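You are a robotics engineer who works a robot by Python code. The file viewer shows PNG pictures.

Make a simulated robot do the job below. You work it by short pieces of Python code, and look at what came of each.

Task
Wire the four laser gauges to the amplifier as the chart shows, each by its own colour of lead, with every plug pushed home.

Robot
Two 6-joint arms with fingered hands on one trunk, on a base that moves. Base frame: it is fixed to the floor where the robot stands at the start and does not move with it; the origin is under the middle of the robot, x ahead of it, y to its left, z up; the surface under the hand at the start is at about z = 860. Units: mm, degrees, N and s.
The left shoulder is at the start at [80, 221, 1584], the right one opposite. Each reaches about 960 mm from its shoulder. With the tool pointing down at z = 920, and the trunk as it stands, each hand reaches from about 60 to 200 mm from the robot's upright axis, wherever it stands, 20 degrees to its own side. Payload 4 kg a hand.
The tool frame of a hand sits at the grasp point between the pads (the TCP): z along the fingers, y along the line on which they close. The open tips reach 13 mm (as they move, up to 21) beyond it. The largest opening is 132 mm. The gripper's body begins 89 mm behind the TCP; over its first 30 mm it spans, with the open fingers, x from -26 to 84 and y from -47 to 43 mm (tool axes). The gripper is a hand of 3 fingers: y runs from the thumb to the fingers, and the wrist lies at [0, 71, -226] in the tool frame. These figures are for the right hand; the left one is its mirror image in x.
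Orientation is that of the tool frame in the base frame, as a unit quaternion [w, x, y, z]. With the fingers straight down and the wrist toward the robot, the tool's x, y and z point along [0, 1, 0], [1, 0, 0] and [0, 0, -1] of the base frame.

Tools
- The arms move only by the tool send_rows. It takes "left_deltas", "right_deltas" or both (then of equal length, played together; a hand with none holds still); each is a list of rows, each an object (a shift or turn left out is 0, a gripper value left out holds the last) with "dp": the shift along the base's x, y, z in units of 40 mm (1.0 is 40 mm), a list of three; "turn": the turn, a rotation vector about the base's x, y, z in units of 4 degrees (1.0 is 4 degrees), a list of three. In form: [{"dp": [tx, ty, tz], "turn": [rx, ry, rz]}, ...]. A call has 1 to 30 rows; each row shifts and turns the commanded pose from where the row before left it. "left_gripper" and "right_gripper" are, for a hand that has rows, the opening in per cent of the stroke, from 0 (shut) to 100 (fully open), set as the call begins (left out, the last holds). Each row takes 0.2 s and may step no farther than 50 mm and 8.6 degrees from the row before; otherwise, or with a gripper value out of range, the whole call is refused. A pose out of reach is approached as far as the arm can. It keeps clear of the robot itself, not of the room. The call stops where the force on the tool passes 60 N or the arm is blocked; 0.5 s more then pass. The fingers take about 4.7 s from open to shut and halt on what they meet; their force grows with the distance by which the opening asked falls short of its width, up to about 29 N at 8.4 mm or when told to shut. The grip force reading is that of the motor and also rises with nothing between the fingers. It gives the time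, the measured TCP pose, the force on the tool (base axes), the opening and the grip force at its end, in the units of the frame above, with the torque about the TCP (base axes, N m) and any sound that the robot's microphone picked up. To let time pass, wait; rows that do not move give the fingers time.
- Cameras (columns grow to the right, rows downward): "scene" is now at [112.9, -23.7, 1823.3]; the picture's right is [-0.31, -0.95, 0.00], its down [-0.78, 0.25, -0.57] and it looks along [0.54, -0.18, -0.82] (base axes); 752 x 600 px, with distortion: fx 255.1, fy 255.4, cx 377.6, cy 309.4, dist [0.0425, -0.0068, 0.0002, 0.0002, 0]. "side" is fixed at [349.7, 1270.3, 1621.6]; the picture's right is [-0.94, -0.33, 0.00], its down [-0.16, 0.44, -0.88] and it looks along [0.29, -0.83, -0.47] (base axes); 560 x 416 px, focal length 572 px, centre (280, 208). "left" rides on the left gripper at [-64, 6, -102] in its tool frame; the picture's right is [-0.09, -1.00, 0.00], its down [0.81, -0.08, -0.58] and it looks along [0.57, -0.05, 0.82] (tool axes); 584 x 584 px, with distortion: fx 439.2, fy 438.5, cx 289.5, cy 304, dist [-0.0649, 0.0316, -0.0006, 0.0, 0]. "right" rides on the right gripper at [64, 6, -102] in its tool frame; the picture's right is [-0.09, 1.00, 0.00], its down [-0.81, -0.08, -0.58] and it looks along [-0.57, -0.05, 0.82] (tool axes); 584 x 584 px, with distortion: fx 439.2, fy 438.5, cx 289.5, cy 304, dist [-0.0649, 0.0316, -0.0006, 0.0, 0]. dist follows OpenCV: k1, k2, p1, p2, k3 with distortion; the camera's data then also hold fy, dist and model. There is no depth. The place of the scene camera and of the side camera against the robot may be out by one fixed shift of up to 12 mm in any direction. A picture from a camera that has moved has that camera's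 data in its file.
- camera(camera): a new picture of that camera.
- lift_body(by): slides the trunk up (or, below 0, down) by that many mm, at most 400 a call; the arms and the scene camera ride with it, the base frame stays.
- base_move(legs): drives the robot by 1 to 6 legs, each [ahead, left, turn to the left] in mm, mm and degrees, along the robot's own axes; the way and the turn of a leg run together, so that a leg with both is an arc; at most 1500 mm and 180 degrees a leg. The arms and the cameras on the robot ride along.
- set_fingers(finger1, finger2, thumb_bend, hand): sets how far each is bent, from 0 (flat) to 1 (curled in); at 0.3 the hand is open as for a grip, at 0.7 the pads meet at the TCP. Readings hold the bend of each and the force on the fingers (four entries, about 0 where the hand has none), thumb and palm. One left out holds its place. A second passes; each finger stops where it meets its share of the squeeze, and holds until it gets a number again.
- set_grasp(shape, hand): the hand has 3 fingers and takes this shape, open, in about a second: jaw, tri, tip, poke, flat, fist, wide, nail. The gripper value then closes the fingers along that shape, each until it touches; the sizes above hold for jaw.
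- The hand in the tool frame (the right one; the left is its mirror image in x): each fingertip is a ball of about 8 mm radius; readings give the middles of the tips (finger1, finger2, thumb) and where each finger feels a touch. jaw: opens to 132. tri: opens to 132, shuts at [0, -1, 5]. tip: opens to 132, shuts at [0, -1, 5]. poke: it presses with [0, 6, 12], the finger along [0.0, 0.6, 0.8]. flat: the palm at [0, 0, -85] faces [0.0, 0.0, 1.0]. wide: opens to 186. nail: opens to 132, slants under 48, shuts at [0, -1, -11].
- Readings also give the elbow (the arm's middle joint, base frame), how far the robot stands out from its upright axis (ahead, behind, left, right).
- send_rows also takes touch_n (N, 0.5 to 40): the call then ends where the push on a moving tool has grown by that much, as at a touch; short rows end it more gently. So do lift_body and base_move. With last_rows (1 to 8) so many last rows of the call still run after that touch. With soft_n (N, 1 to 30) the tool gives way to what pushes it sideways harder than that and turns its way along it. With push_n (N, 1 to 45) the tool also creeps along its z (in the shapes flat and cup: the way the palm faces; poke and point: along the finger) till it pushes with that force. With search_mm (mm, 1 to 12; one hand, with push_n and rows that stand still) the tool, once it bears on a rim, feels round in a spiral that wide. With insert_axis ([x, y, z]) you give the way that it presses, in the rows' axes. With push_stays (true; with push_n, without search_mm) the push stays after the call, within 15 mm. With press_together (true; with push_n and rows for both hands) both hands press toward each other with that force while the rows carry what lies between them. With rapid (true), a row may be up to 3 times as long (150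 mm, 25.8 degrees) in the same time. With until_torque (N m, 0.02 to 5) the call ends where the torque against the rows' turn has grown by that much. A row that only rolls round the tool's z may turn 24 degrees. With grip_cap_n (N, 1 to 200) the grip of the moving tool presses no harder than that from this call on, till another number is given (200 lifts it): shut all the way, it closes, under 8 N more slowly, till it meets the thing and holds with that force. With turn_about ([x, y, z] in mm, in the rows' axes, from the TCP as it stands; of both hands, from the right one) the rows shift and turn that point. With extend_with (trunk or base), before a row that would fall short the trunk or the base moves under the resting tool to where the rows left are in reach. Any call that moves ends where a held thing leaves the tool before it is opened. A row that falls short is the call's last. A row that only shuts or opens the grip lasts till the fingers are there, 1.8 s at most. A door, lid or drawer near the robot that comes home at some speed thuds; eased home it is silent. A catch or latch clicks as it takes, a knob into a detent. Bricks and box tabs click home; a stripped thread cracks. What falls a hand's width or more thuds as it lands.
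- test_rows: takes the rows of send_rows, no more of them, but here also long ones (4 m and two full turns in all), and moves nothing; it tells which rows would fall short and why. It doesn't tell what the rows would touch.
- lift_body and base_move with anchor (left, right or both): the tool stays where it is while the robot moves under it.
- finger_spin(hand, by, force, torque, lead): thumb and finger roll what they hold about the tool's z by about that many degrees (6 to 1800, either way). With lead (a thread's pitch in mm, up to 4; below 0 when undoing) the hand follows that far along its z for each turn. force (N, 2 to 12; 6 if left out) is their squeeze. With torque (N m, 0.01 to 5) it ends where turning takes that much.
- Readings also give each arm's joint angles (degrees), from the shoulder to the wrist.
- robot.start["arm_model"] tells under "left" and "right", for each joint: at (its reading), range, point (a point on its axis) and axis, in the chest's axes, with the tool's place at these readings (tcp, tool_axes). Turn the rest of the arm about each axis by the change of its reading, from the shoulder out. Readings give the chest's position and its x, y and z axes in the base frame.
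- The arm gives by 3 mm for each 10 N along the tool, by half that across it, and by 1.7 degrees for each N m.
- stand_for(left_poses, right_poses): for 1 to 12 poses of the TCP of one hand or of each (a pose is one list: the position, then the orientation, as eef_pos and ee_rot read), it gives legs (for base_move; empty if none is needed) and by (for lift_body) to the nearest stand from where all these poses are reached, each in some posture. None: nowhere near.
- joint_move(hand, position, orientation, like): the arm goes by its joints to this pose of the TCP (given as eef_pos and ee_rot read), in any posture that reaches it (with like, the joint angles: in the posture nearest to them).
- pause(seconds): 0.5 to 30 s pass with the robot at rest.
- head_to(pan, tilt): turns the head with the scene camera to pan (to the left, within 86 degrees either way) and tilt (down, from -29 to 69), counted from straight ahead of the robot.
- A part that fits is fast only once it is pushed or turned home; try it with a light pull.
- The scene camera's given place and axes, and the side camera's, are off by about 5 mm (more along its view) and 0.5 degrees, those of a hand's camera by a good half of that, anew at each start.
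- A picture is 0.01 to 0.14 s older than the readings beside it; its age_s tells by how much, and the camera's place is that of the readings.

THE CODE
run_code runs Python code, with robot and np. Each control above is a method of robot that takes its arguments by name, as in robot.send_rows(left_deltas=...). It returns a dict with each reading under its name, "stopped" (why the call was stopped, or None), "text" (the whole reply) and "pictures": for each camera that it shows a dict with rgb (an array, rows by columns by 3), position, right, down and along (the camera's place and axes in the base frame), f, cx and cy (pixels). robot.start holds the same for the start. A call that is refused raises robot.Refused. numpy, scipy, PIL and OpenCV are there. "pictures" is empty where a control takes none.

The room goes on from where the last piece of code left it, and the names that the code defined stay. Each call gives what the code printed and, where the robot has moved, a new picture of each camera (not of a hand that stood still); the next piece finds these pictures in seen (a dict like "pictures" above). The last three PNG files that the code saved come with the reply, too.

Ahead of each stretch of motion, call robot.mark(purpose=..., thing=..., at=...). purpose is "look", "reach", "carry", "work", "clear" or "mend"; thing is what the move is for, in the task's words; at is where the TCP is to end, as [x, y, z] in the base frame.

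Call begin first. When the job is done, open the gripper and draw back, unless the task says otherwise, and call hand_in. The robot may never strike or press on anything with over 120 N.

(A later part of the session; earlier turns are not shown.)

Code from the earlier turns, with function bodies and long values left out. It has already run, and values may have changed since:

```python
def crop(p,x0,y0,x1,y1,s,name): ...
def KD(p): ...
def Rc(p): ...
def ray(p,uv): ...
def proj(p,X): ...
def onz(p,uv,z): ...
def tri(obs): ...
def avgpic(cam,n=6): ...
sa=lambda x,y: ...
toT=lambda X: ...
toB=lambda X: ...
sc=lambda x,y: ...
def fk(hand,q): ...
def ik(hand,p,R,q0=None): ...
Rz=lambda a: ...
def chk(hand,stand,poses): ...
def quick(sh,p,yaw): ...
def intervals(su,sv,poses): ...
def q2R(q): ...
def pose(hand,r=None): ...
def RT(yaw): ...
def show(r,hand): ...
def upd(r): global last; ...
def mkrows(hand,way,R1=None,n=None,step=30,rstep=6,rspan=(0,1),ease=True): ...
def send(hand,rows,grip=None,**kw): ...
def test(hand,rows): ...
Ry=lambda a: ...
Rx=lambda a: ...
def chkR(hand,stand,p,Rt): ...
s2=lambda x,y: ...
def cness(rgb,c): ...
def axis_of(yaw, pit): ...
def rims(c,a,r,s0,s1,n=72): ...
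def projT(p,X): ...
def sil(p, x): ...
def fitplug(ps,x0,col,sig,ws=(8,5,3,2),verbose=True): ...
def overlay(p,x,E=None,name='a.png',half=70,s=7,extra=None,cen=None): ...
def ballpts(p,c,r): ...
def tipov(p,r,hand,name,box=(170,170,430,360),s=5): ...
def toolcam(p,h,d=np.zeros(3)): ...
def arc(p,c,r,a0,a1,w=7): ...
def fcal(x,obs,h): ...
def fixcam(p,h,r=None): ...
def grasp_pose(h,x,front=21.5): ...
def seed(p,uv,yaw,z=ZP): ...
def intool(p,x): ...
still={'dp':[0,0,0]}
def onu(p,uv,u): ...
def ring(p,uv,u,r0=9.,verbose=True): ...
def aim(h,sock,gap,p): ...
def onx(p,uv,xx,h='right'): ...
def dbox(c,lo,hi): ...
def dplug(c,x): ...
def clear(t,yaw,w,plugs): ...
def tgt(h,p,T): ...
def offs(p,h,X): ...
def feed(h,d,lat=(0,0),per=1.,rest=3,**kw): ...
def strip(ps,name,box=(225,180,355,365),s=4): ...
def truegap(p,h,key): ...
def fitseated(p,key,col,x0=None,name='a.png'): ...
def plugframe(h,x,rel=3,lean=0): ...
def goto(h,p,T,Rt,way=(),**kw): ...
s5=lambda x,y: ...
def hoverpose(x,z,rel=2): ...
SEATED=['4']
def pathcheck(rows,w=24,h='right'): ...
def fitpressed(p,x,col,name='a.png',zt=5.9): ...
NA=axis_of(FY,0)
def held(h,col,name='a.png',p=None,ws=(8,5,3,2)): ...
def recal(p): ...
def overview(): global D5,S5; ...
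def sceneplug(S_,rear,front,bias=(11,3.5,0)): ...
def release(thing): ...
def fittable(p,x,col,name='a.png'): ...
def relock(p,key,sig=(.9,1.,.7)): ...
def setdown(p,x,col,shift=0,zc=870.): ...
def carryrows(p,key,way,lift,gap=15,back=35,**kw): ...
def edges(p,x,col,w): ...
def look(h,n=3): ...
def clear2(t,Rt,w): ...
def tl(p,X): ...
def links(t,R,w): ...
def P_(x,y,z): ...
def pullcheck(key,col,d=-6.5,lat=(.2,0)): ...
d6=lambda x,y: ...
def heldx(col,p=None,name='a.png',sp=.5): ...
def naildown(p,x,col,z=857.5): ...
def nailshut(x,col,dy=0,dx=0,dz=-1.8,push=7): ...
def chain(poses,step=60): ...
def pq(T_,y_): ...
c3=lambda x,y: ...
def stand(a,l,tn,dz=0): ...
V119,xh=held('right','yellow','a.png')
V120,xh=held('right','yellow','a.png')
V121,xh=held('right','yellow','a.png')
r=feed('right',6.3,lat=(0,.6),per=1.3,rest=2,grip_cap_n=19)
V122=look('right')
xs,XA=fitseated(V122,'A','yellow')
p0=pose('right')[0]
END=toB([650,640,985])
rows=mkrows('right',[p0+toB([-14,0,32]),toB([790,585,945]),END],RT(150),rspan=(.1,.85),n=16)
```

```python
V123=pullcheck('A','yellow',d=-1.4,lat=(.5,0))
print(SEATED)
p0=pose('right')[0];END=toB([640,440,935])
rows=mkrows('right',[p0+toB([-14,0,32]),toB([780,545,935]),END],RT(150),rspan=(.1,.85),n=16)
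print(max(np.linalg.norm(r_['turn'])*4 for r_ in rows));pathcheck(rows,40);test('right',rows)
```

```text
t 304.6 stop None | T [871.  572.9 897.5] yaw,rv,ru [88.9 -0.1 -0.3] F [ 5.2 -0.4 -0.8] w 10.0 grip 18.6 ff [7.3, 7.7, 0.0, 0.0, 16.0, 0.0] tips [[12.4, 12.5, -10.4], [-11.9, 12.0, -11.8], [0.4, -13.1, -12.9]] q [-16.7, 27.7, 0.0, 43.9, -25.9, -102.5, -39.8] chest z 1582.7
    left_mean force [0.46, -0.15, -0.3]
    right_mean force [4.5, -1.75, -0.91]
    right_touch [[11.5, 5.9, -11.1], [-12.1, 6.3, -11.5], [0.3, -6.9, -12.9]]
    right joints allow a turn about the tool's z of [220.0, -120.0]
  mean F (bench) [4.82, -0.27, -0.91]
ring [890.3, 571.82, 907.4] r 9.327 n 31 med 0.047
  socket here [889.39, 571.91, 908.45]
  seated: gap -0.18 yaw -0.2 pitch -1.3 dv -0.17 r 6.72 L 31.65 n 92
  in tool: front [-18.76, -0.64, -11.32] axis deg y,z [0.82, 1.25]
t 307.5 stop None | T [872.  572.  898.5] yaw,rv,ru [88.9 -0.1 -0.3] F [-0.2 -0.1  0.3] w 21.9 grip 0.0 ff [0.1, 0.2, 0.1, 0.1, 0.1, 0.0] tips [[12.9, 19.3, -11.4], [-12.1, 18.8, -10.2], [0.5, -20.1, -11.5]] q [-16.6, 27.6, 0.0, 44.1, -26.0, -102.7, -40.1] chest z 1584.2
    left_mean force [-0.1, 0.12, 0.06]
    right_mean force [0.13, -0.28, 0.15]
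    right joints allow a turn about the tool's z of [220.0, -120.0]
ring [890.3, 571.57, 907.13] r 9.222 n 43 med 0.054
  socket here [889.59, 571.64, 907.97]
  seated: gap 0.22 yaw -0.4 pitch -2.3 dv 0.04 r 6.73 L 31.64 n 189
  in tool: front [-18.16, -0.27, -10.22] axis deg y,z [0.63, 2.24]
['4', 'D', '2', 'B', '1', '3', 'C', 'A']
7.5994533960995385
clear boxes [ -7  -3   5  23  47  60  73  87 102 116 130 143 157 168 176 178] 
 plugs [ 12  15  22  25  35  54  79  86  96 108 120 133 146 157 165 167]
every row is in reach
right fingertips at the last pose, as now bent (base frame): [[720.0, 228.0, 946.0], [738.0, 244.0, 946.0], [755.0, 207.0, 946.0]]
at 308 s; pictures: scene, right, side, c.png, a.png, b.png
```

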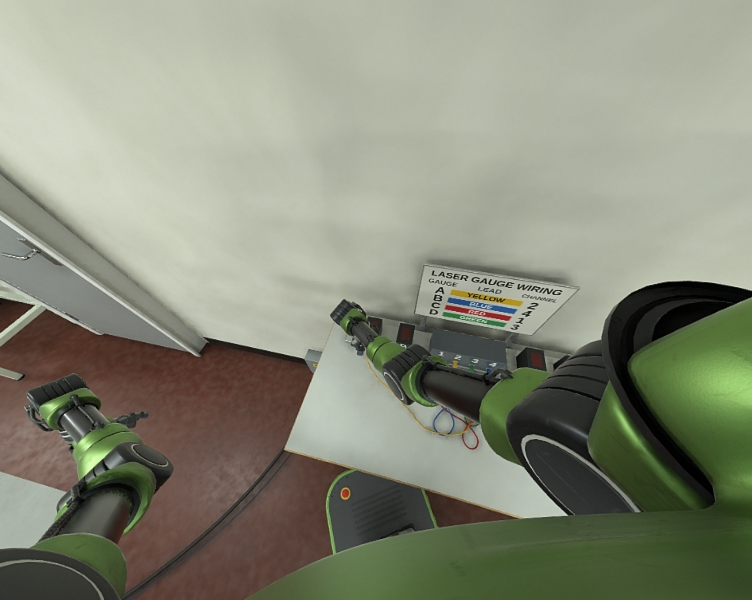

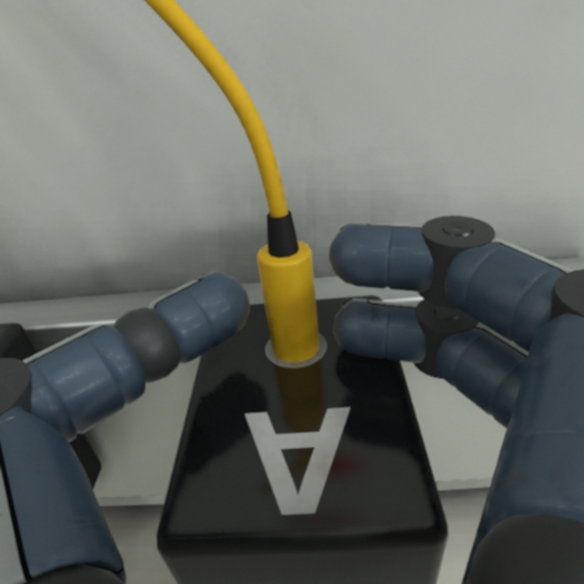

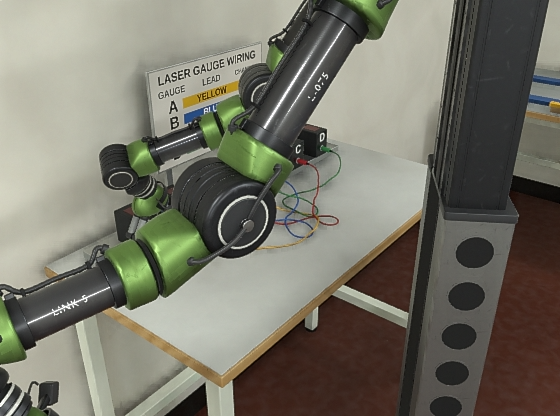

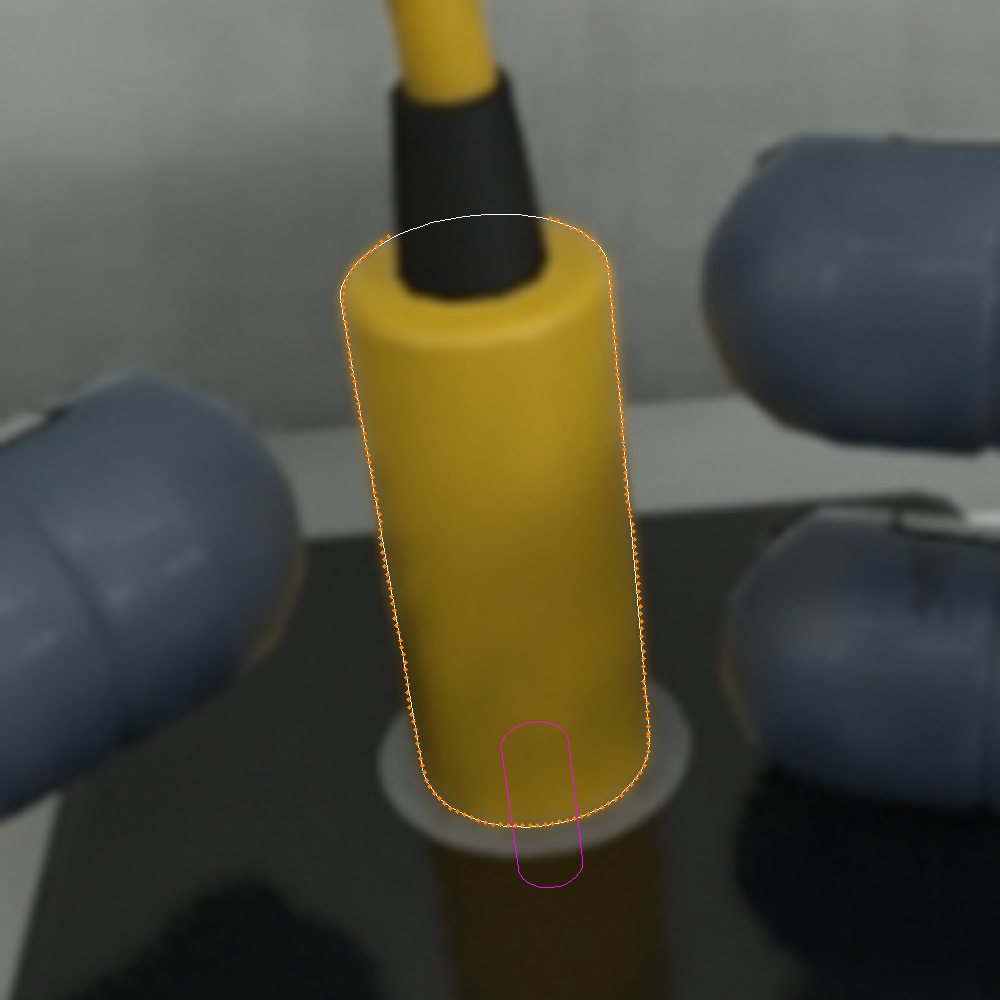

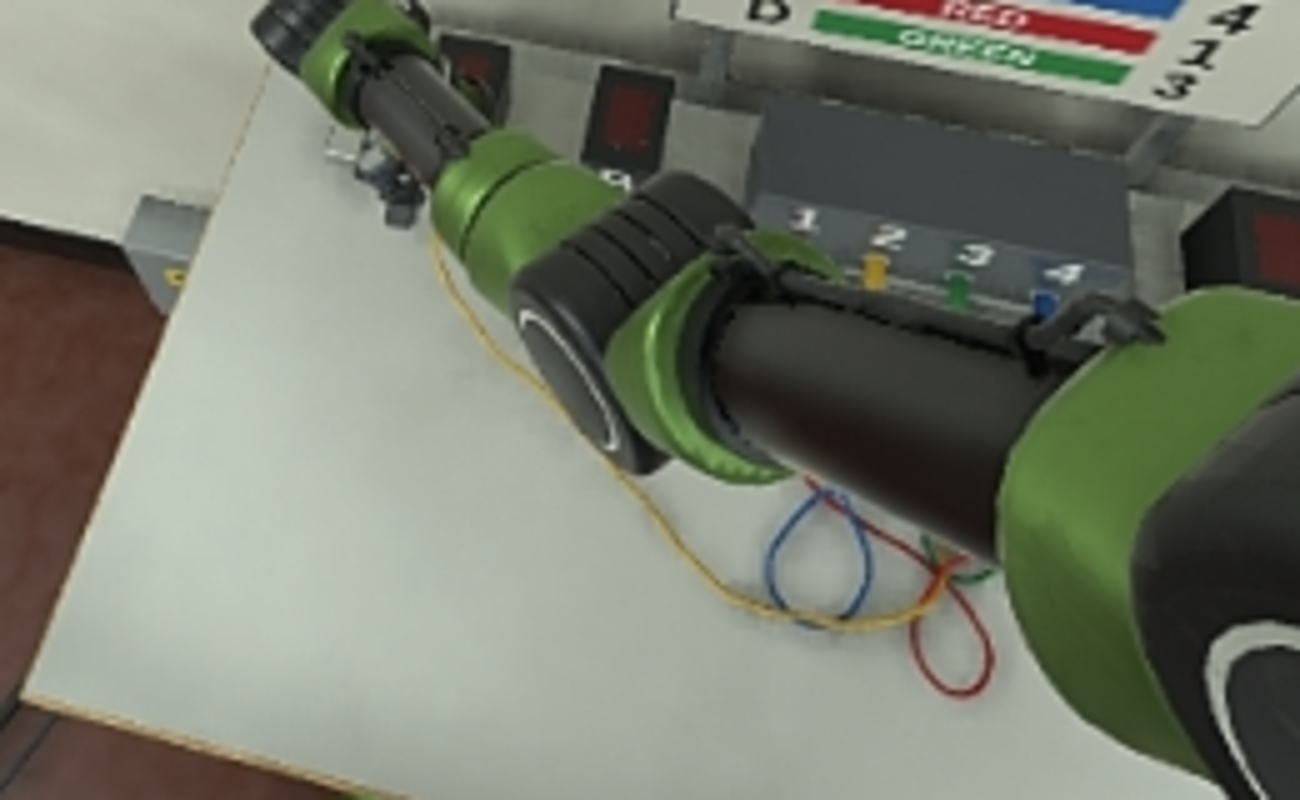

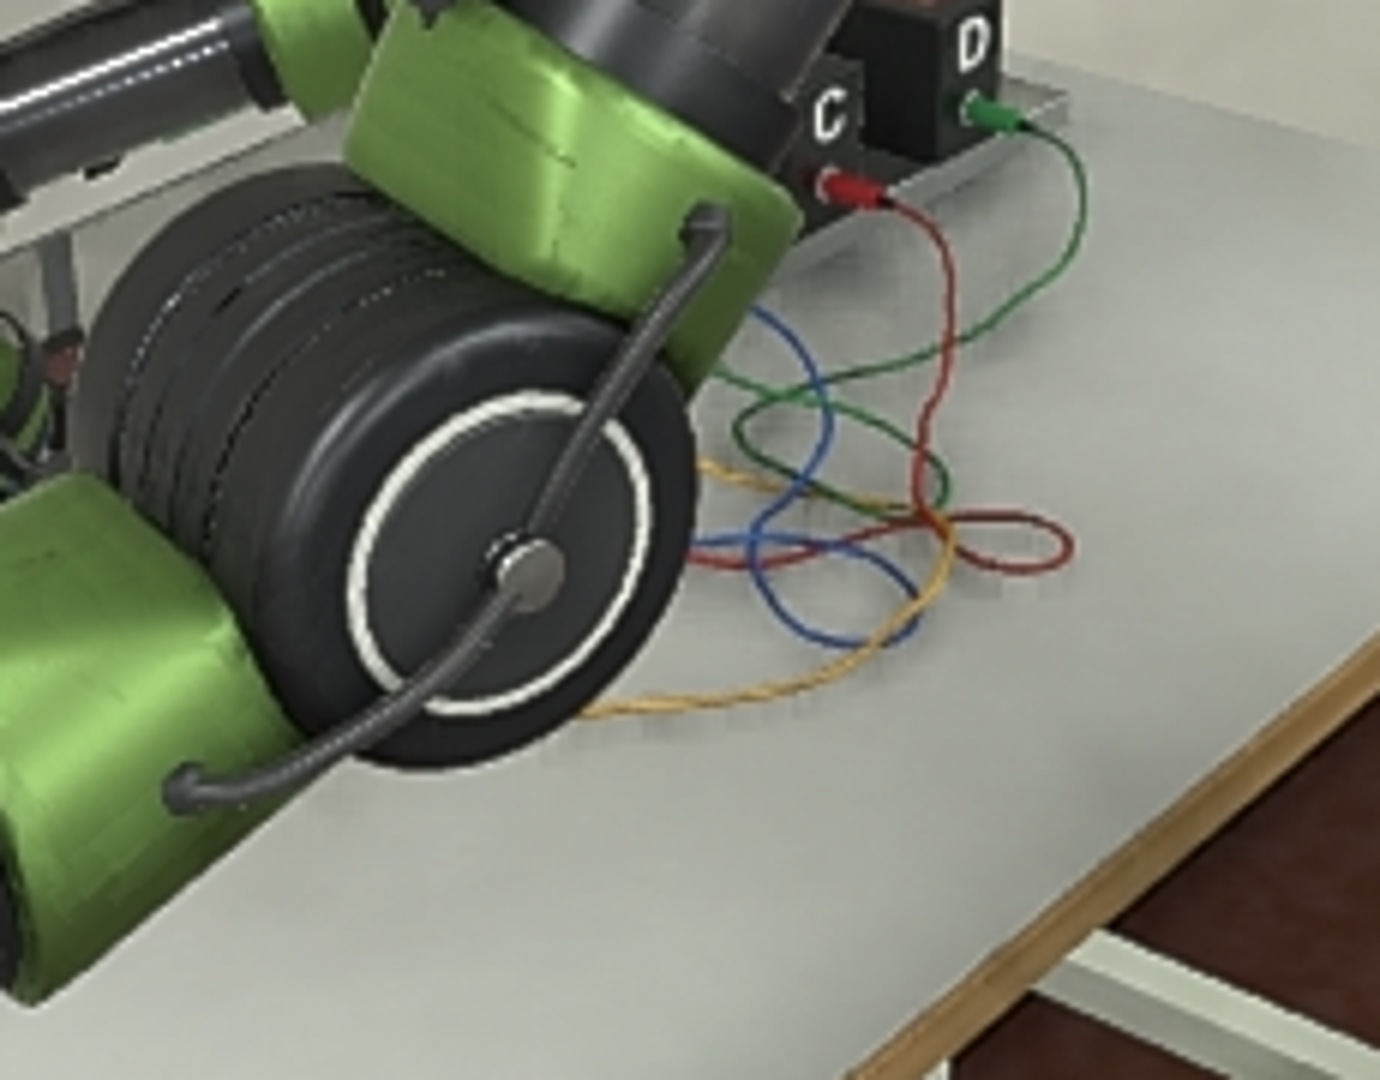

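```python
END=toB([610,470,965])
rows=mkrows('right',[p0+toB([-14,0,32]),toB([780,555,935]),END],RT(165),rspan=(.1,.95),n=18)
print(max(np.linalg.norm(r_['turn'])*4 for r_ in rows))
tt=robot.test_rows(right_deltas=rows)['text'];print(tt)
if 'every row is in reach' in tt:
    robot.mark(purpose='clear',thing='yellow plug',at=END.tolist())
    r=send('right',rows+[still]*3,grip=132)
    S6=avgpic('scene',8);crop(S6,335,255,585,465,6,'a.png')
    D6=avgpic('side',8);crop(D6,250,110,390,260,7,'b.png')
```

```text
7.431420480435767
every row is in reach
right fingertips at the last pose, as now bent (base frame): [[700.0, 260.0, 976.0], [713.0, 280.0, 976.0], [739.0, 249.0, 976.0]]
t 311.9 stop None | T [605.1 470.4 965.3] yaw,rv,ru [165.1   0.2  -0.2] F [ 0.4 -0.4  0.3] w 132.2 grip 0.0 ff [0.0, 0.1, 0.1, 0.0, 0.1, 0.0] tips [[11.5, 74.8, 5.5], [-11.5, 73.5, 5.9], [-0.3, -74.9, 4.8]] q [-54.7, -23.2, 0.0, 114.0, -39.5, -97.4, -82.5] chest z 1582.7
    left_mean force [-0.1, 0.25, 0.0]
    right_mean force [0.48, -0.25, 0.47]
    right joints allow a turn about the tool's z of [30.0, -70.0]
at 312 s; pictures: scene, right, side, a.png, b.png
```

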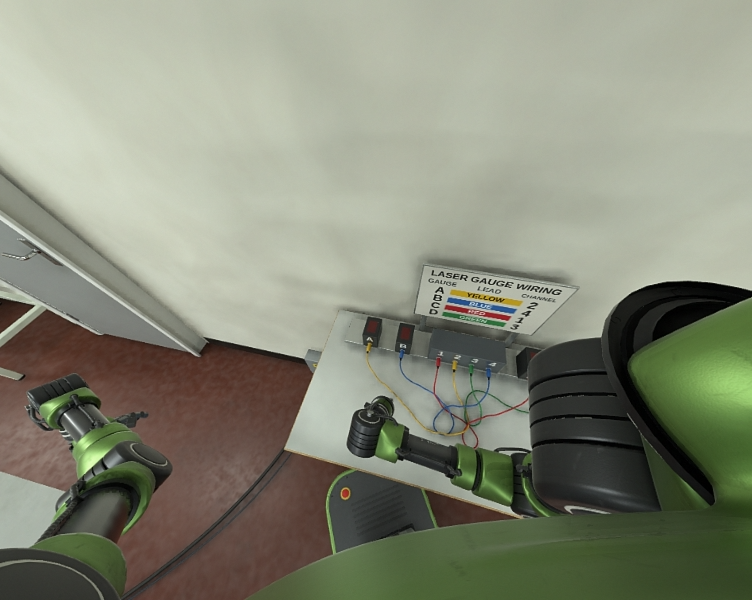

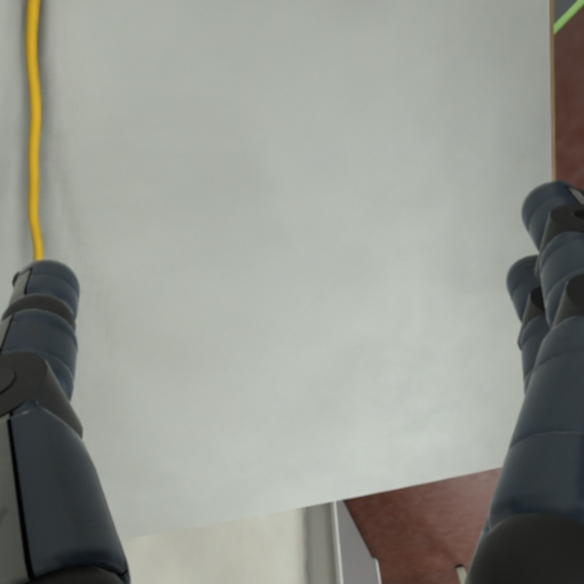

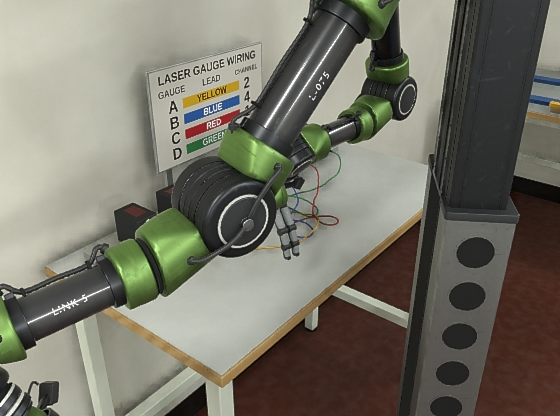

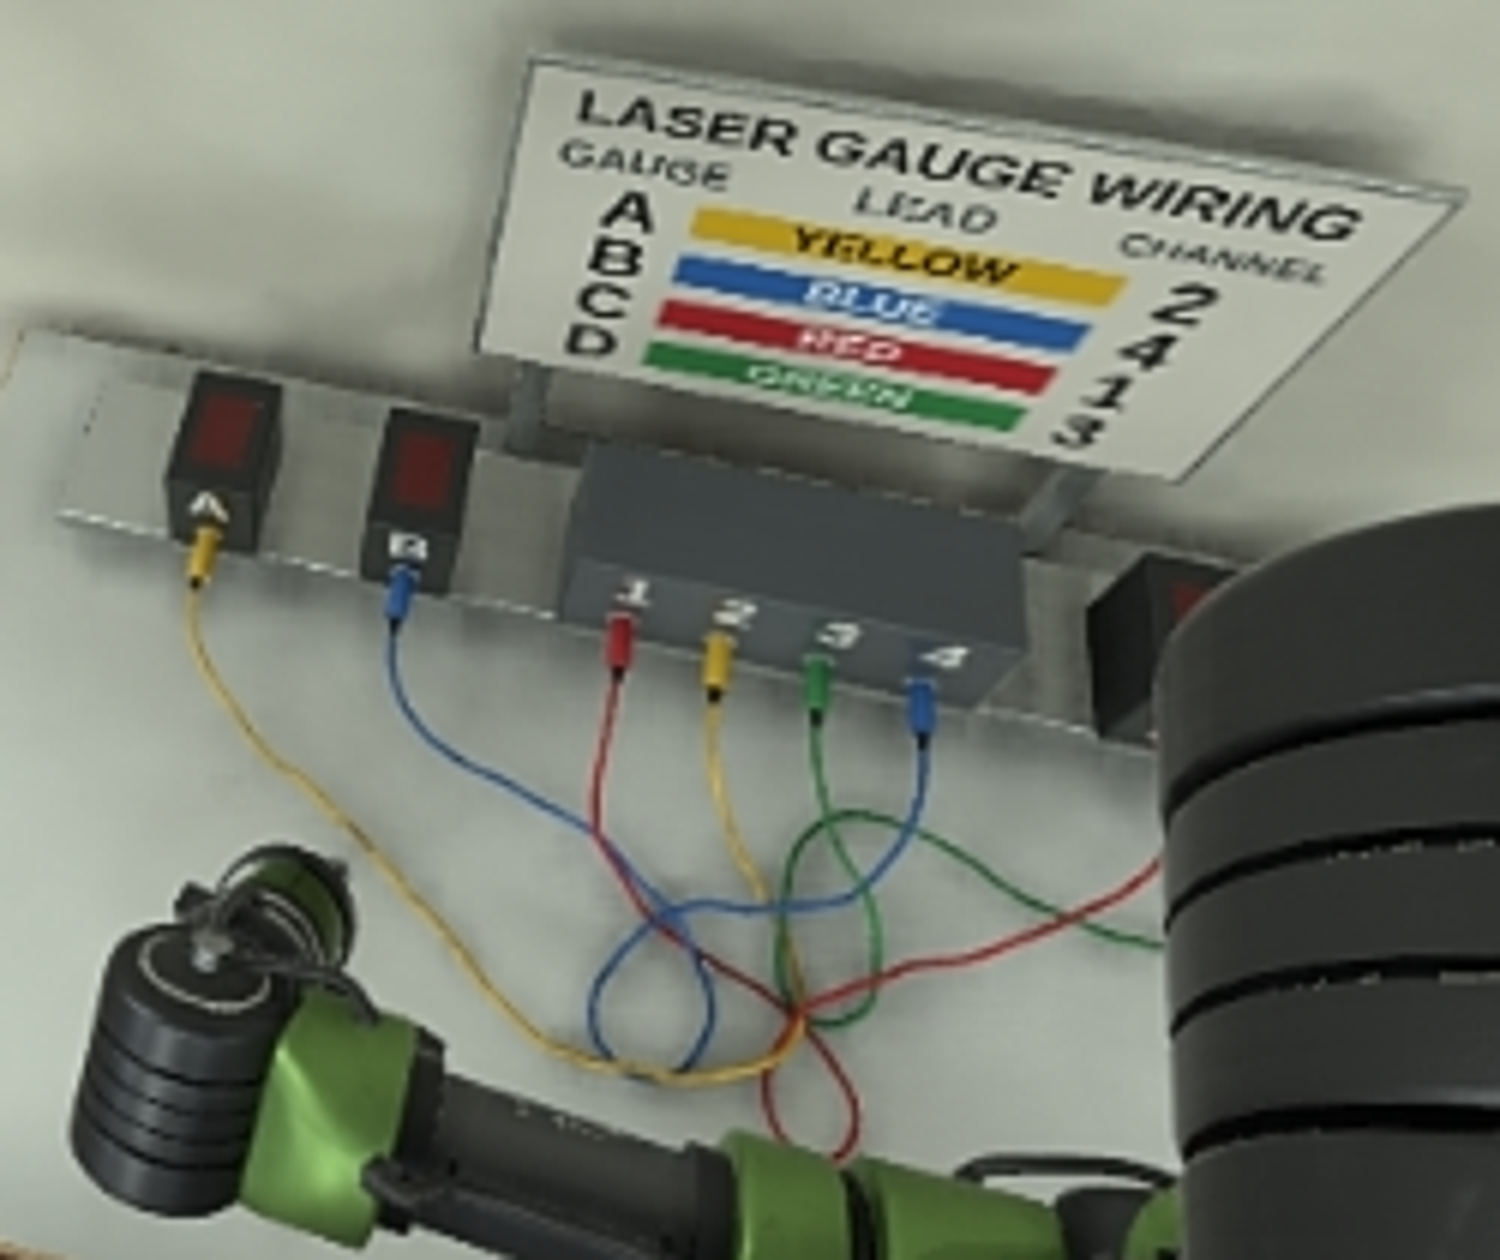

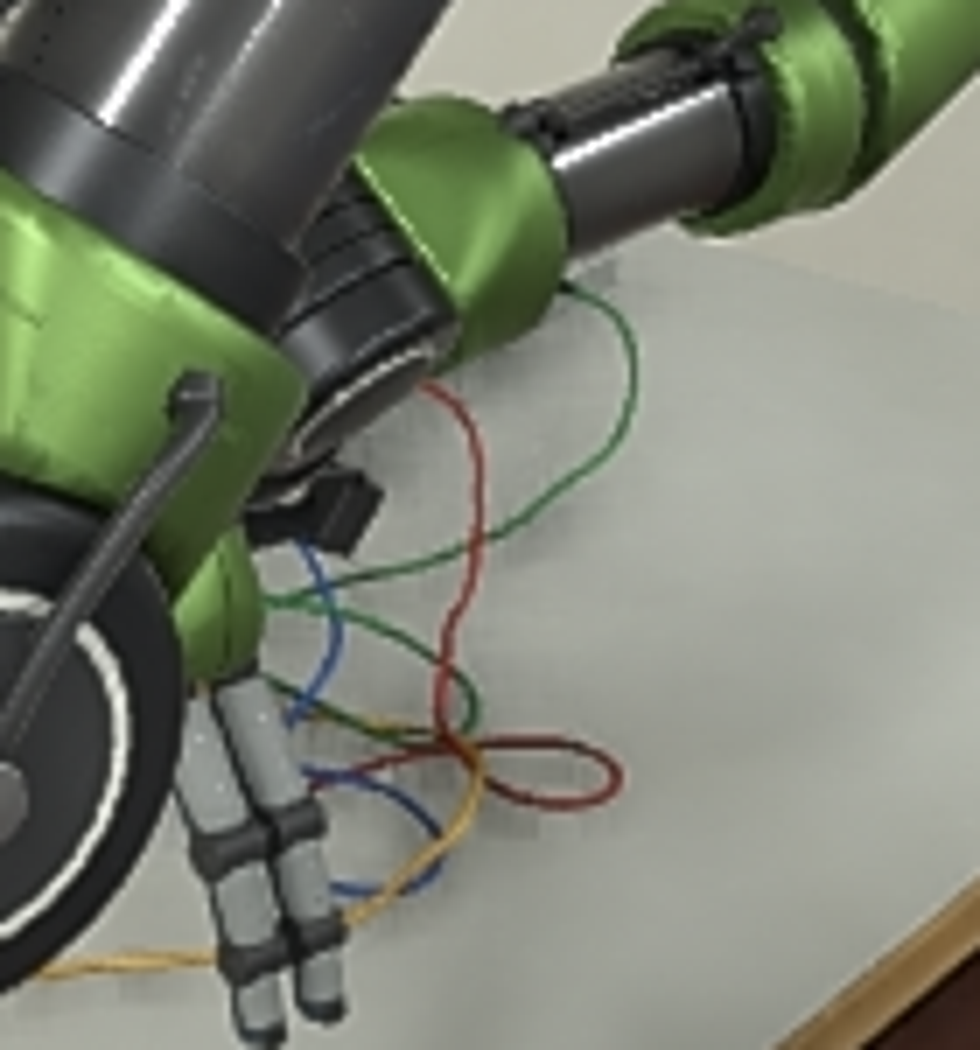

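Request:
hand_in()

```text
Handed in.
```

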